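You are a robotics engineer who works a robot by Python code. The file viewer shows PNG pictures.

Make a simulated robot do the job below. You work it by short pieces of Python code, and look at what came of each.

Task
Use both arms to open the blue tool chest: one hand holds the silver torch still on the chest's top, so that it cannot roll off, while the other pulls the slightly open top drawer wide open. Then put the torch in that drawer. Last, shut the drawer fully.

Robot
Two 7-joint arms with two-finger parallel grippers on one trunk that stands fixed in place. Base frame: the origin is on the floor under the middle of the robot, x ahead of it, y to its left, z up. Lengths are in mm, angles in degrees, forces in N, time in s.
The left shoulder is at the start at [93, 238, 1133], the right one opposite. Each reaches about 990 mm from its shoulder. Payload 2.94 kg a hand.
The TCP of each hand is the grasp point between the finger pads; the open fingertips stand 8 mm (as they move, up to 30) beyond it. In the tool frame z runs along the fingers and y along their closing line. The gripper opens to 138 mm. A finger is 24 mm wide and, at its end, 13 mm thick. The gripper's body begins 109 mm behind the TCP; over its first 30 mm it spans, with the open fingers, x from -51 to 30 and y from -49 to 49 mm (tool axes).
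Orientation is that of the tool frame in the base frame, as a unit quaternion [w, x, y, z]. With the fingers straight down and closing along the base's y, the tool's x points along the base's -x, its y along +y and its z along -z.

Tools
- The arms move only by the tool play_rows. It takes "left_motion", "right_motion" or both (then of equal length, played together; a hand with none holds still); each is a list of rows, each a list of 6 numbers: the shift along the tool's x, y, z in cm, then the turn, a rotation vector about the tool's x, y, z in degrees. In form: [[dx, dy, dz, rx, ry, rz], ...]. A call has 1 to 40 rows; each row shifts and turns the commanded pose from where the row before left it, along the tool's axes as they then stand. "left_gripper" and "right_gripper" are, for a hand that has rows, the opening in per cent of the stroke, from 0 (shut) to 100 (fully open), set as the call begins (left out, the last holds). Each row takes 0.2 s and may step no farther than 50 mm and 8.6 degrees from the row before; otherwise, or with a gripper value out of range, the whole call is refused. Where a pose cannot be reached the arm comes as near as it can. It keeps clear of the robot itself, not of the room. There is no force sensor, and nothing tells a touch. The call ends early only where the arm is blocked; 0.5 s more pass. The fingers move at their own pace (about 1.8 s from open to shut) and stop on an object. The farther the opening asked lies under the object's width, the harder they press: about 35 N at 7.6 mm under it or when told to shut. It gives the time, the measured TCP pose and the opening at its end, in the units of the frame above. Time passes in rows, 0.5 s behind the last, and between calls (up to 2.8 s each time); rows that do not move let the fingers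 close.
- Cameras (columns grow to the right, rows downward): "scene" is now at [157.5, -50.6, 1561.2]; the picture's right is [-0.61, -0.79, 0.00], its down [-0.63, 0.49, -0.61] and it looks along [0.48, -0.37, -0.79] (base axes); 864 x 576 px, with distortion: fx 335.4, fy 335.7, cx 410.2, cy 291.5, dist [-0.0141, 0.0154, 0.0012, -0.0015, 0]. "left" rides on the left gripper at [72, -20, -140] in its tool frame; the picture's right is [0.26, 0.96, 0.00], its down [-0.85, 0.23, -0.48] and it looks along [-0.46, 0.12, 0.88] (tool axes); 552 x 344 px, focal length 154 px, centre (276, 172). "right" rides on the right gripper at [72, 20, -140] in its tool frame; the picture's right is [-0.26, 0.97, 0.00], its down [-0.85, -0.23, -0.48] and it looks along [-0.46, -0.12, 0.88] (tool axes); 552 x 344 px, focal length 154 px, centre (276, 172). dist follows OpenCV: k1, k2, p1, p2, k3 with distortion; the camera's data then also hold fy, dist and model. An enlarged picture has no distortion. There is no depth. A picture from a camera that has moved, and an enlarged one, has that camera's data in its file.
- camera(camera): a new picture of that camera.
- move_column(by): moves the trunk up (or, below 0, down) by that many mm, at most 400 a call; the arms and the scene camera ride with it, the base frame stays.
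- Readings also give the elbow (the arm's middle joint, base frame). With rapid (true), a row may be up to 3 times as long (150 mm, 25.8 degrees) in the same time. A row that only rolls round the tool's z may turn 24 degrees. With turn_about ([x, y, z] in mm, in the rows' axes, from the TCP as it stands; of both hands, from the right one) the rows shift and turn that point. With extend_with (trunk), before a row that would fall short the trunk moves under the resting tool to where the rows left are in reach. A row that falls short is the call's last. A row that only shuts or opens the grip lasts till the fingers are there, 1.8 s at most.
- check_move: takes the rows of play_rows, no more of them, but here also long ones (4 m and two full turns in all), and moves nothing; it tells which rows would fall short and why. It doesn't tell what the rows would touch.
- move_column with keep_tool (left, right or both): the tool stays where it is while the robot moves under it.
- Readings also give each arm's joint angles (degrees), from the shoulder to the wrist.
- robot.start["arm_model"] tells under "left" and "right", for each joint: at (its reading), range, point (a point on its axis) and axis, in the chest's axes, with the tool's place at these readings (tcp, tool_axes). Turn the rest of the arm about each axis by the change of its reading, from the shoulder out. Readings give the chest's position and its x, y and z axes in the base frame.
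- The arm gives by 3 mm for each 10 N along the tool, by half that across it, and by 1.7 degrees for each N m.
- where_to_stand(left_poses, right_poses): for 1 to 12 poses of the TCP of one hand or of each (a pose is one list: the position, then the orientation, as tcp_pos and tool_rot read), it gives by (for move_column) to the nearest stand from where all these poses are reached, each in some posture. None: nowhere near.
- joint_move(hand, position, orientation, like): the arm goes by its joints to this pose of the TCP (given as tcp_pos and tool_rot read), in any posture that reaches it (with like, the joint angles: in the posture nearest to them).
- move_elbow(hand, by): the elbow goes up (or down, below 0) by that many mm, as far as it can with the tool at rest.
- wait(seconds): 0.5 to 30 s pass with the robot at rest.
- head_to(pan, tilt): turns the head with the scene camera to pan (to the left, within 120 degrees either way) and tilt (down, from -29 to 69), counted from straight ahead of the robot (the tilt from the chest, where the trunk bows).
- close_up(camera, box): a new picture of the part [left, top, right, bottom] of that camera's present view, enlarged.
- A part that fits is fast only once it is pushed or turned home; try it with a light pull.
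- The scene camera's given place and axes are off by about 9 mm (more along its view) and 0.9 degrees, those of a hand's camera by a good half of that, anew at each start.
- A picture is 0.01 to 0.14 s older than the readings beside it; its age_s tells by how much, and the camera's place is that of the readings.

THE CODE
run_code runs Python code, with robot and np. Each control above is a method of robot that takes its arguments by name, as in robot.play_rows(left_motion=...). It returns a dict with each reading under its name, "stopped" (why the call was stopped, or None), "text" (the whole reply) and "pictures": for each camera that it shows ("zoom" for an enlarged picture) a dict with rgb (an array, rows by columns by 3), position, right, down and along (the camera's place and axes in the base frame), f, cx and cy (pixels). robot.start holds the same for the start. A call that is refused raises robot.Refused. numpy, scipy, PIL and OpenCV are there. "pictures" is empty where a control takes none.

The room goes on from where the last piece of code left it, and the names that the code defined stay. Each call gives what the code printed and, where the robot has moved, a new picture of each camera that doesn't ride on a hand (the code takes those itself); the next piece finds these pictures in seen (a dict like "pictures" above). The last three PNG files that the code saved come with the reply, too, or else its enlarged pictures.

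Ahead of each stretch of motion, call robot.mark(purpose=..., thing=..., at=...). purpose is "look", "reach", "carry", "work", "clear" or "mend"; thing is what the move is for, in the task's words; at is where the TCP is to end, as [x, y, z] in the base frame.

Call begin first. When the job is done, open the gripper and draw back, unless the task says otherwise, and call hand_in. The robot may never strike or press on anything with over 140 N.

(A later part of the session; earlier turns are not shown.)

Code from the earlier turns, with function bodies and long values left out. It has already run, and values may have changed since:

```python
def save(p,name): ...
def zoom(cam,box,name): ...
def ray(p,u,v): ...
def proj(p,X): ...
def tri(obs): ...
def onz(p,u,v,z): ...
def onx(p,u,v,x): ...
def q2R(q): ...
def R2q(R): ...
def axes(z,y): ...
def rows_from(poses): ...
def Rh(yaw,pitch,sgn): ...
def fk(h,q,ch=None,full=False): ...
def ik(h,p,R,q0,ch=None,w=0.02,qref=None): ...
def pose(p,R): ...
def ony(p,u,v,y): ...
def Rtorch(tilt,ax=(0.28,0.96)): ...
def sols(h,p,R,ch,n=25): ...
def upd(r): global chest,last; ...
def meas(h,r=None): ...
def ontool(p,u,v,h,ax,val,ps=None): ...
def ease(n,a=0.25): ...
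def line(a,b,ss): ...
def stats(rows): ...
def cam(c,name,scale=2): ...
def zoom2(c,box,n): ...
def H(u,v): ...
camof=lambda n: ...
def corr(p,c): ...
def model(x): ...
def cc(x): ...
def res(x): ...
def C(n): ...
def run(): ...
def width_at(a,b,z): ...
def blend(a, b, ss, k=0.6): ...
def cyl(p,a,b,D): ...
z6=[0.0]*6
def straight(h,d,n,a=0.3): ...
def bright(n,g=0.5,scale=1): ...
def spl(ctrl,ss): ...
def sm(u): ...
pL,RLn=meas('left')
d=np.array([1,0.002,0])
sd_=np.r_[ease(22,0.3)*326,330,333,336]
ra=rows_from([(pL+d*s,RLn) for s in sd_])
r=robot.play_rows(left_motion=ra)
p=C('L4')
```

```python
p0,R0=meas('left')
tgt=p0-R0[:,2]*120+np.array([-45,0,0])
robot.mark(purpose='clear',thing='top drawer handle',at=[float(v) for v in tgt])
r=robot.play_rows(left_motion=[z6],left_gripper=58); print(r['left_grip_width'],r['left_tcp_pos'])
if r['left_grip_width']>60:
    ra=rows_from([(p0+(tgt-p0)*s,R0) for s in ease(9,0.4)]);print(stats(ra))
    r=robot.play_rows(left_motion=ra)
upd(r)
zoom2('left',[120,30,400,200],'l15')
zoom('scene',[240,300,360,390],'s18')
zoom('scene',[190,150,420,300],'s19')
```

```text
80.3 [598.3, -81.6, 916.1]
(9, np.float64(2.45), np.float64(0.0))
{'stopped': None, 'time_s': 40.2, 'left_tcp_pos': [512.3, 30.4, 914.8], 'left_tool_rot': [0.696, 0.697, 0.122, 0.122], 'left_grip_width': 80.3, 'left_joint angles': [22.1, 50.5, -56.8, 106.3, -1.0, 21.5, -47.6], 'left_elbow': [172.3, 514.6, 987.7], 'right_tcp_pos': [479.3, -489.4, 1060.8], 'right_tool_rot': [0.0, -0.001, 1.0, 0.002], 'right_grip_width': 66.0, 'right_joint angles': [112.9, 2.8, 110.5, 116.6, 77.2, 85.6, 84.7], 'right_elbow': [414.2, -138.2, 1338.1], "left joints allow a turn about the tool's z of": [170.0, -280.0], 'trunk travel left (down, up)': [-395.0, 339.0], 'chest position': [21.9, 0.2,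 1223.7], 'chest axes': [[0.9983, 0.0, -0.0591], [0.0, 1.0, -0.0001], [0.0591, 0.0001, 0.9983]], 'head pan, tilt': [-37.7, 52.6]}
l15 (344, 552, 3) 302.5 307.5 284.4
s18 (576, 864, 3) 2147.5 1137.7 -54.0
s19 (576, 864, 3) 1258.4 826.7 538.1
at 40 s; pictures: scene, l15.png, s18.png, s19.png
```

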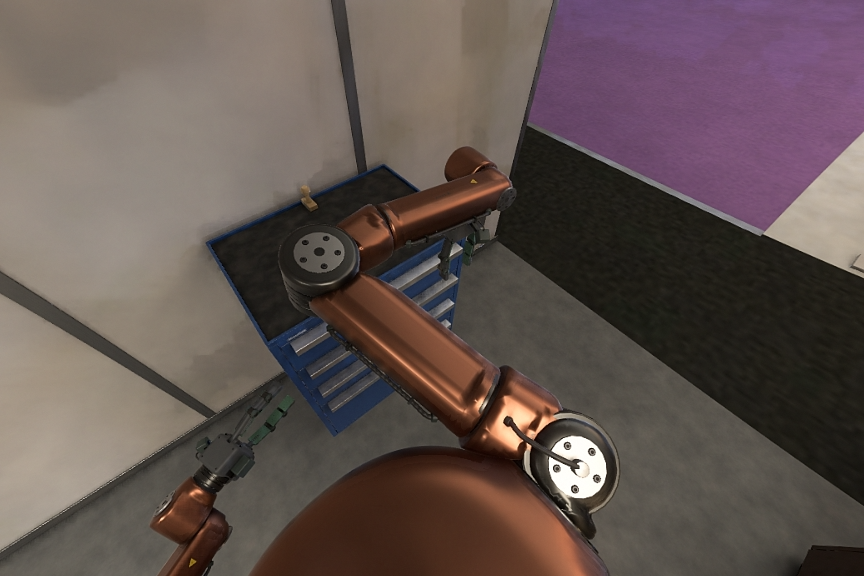

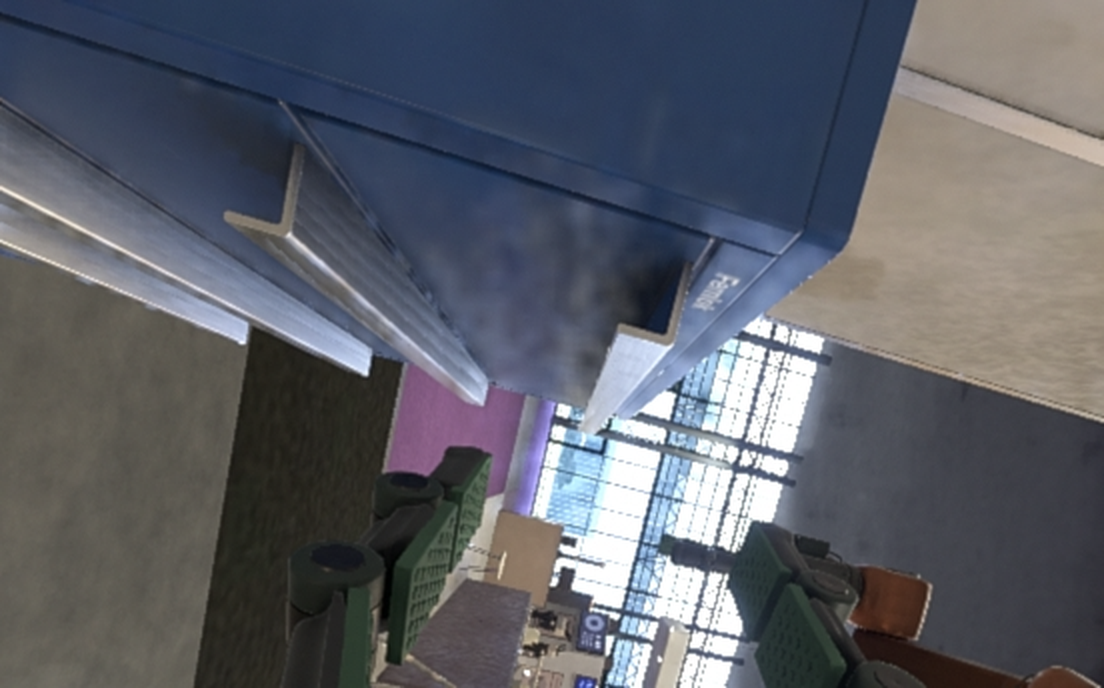

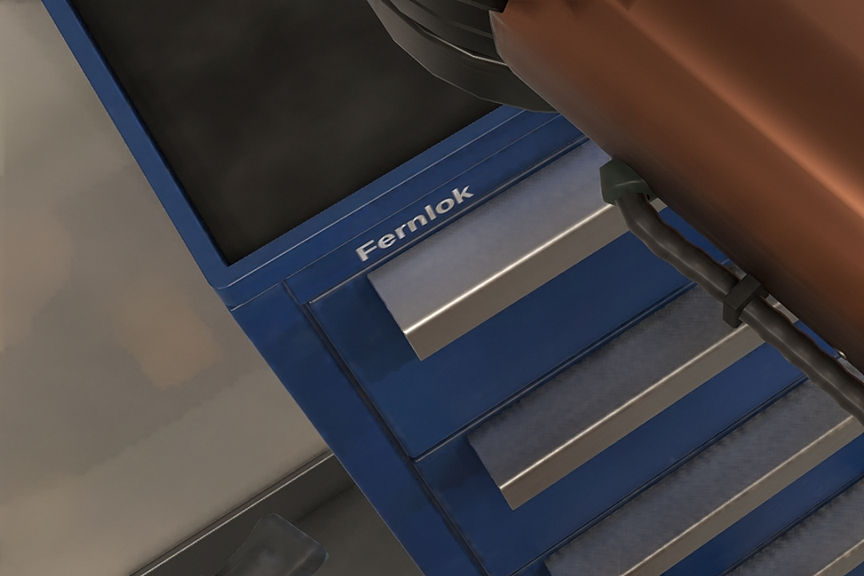

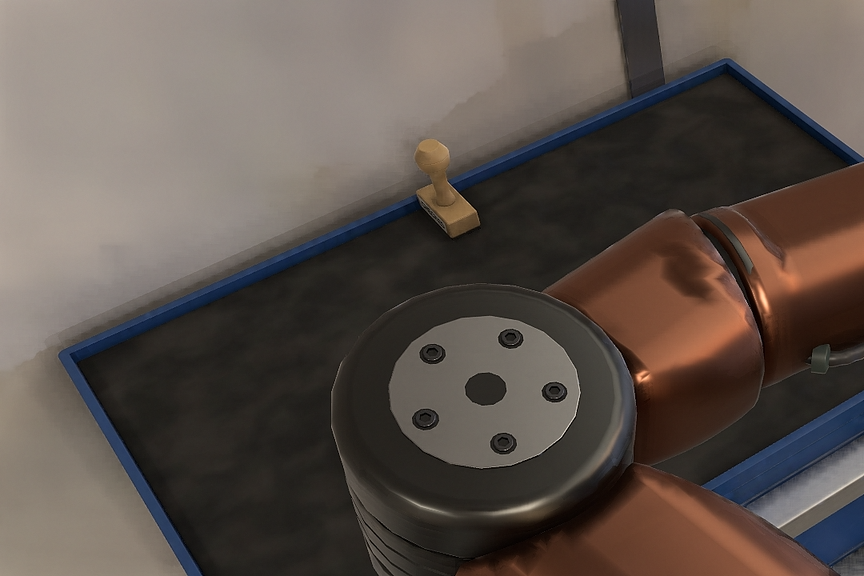

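Request:
hand_in()

```text
Handed in.
```

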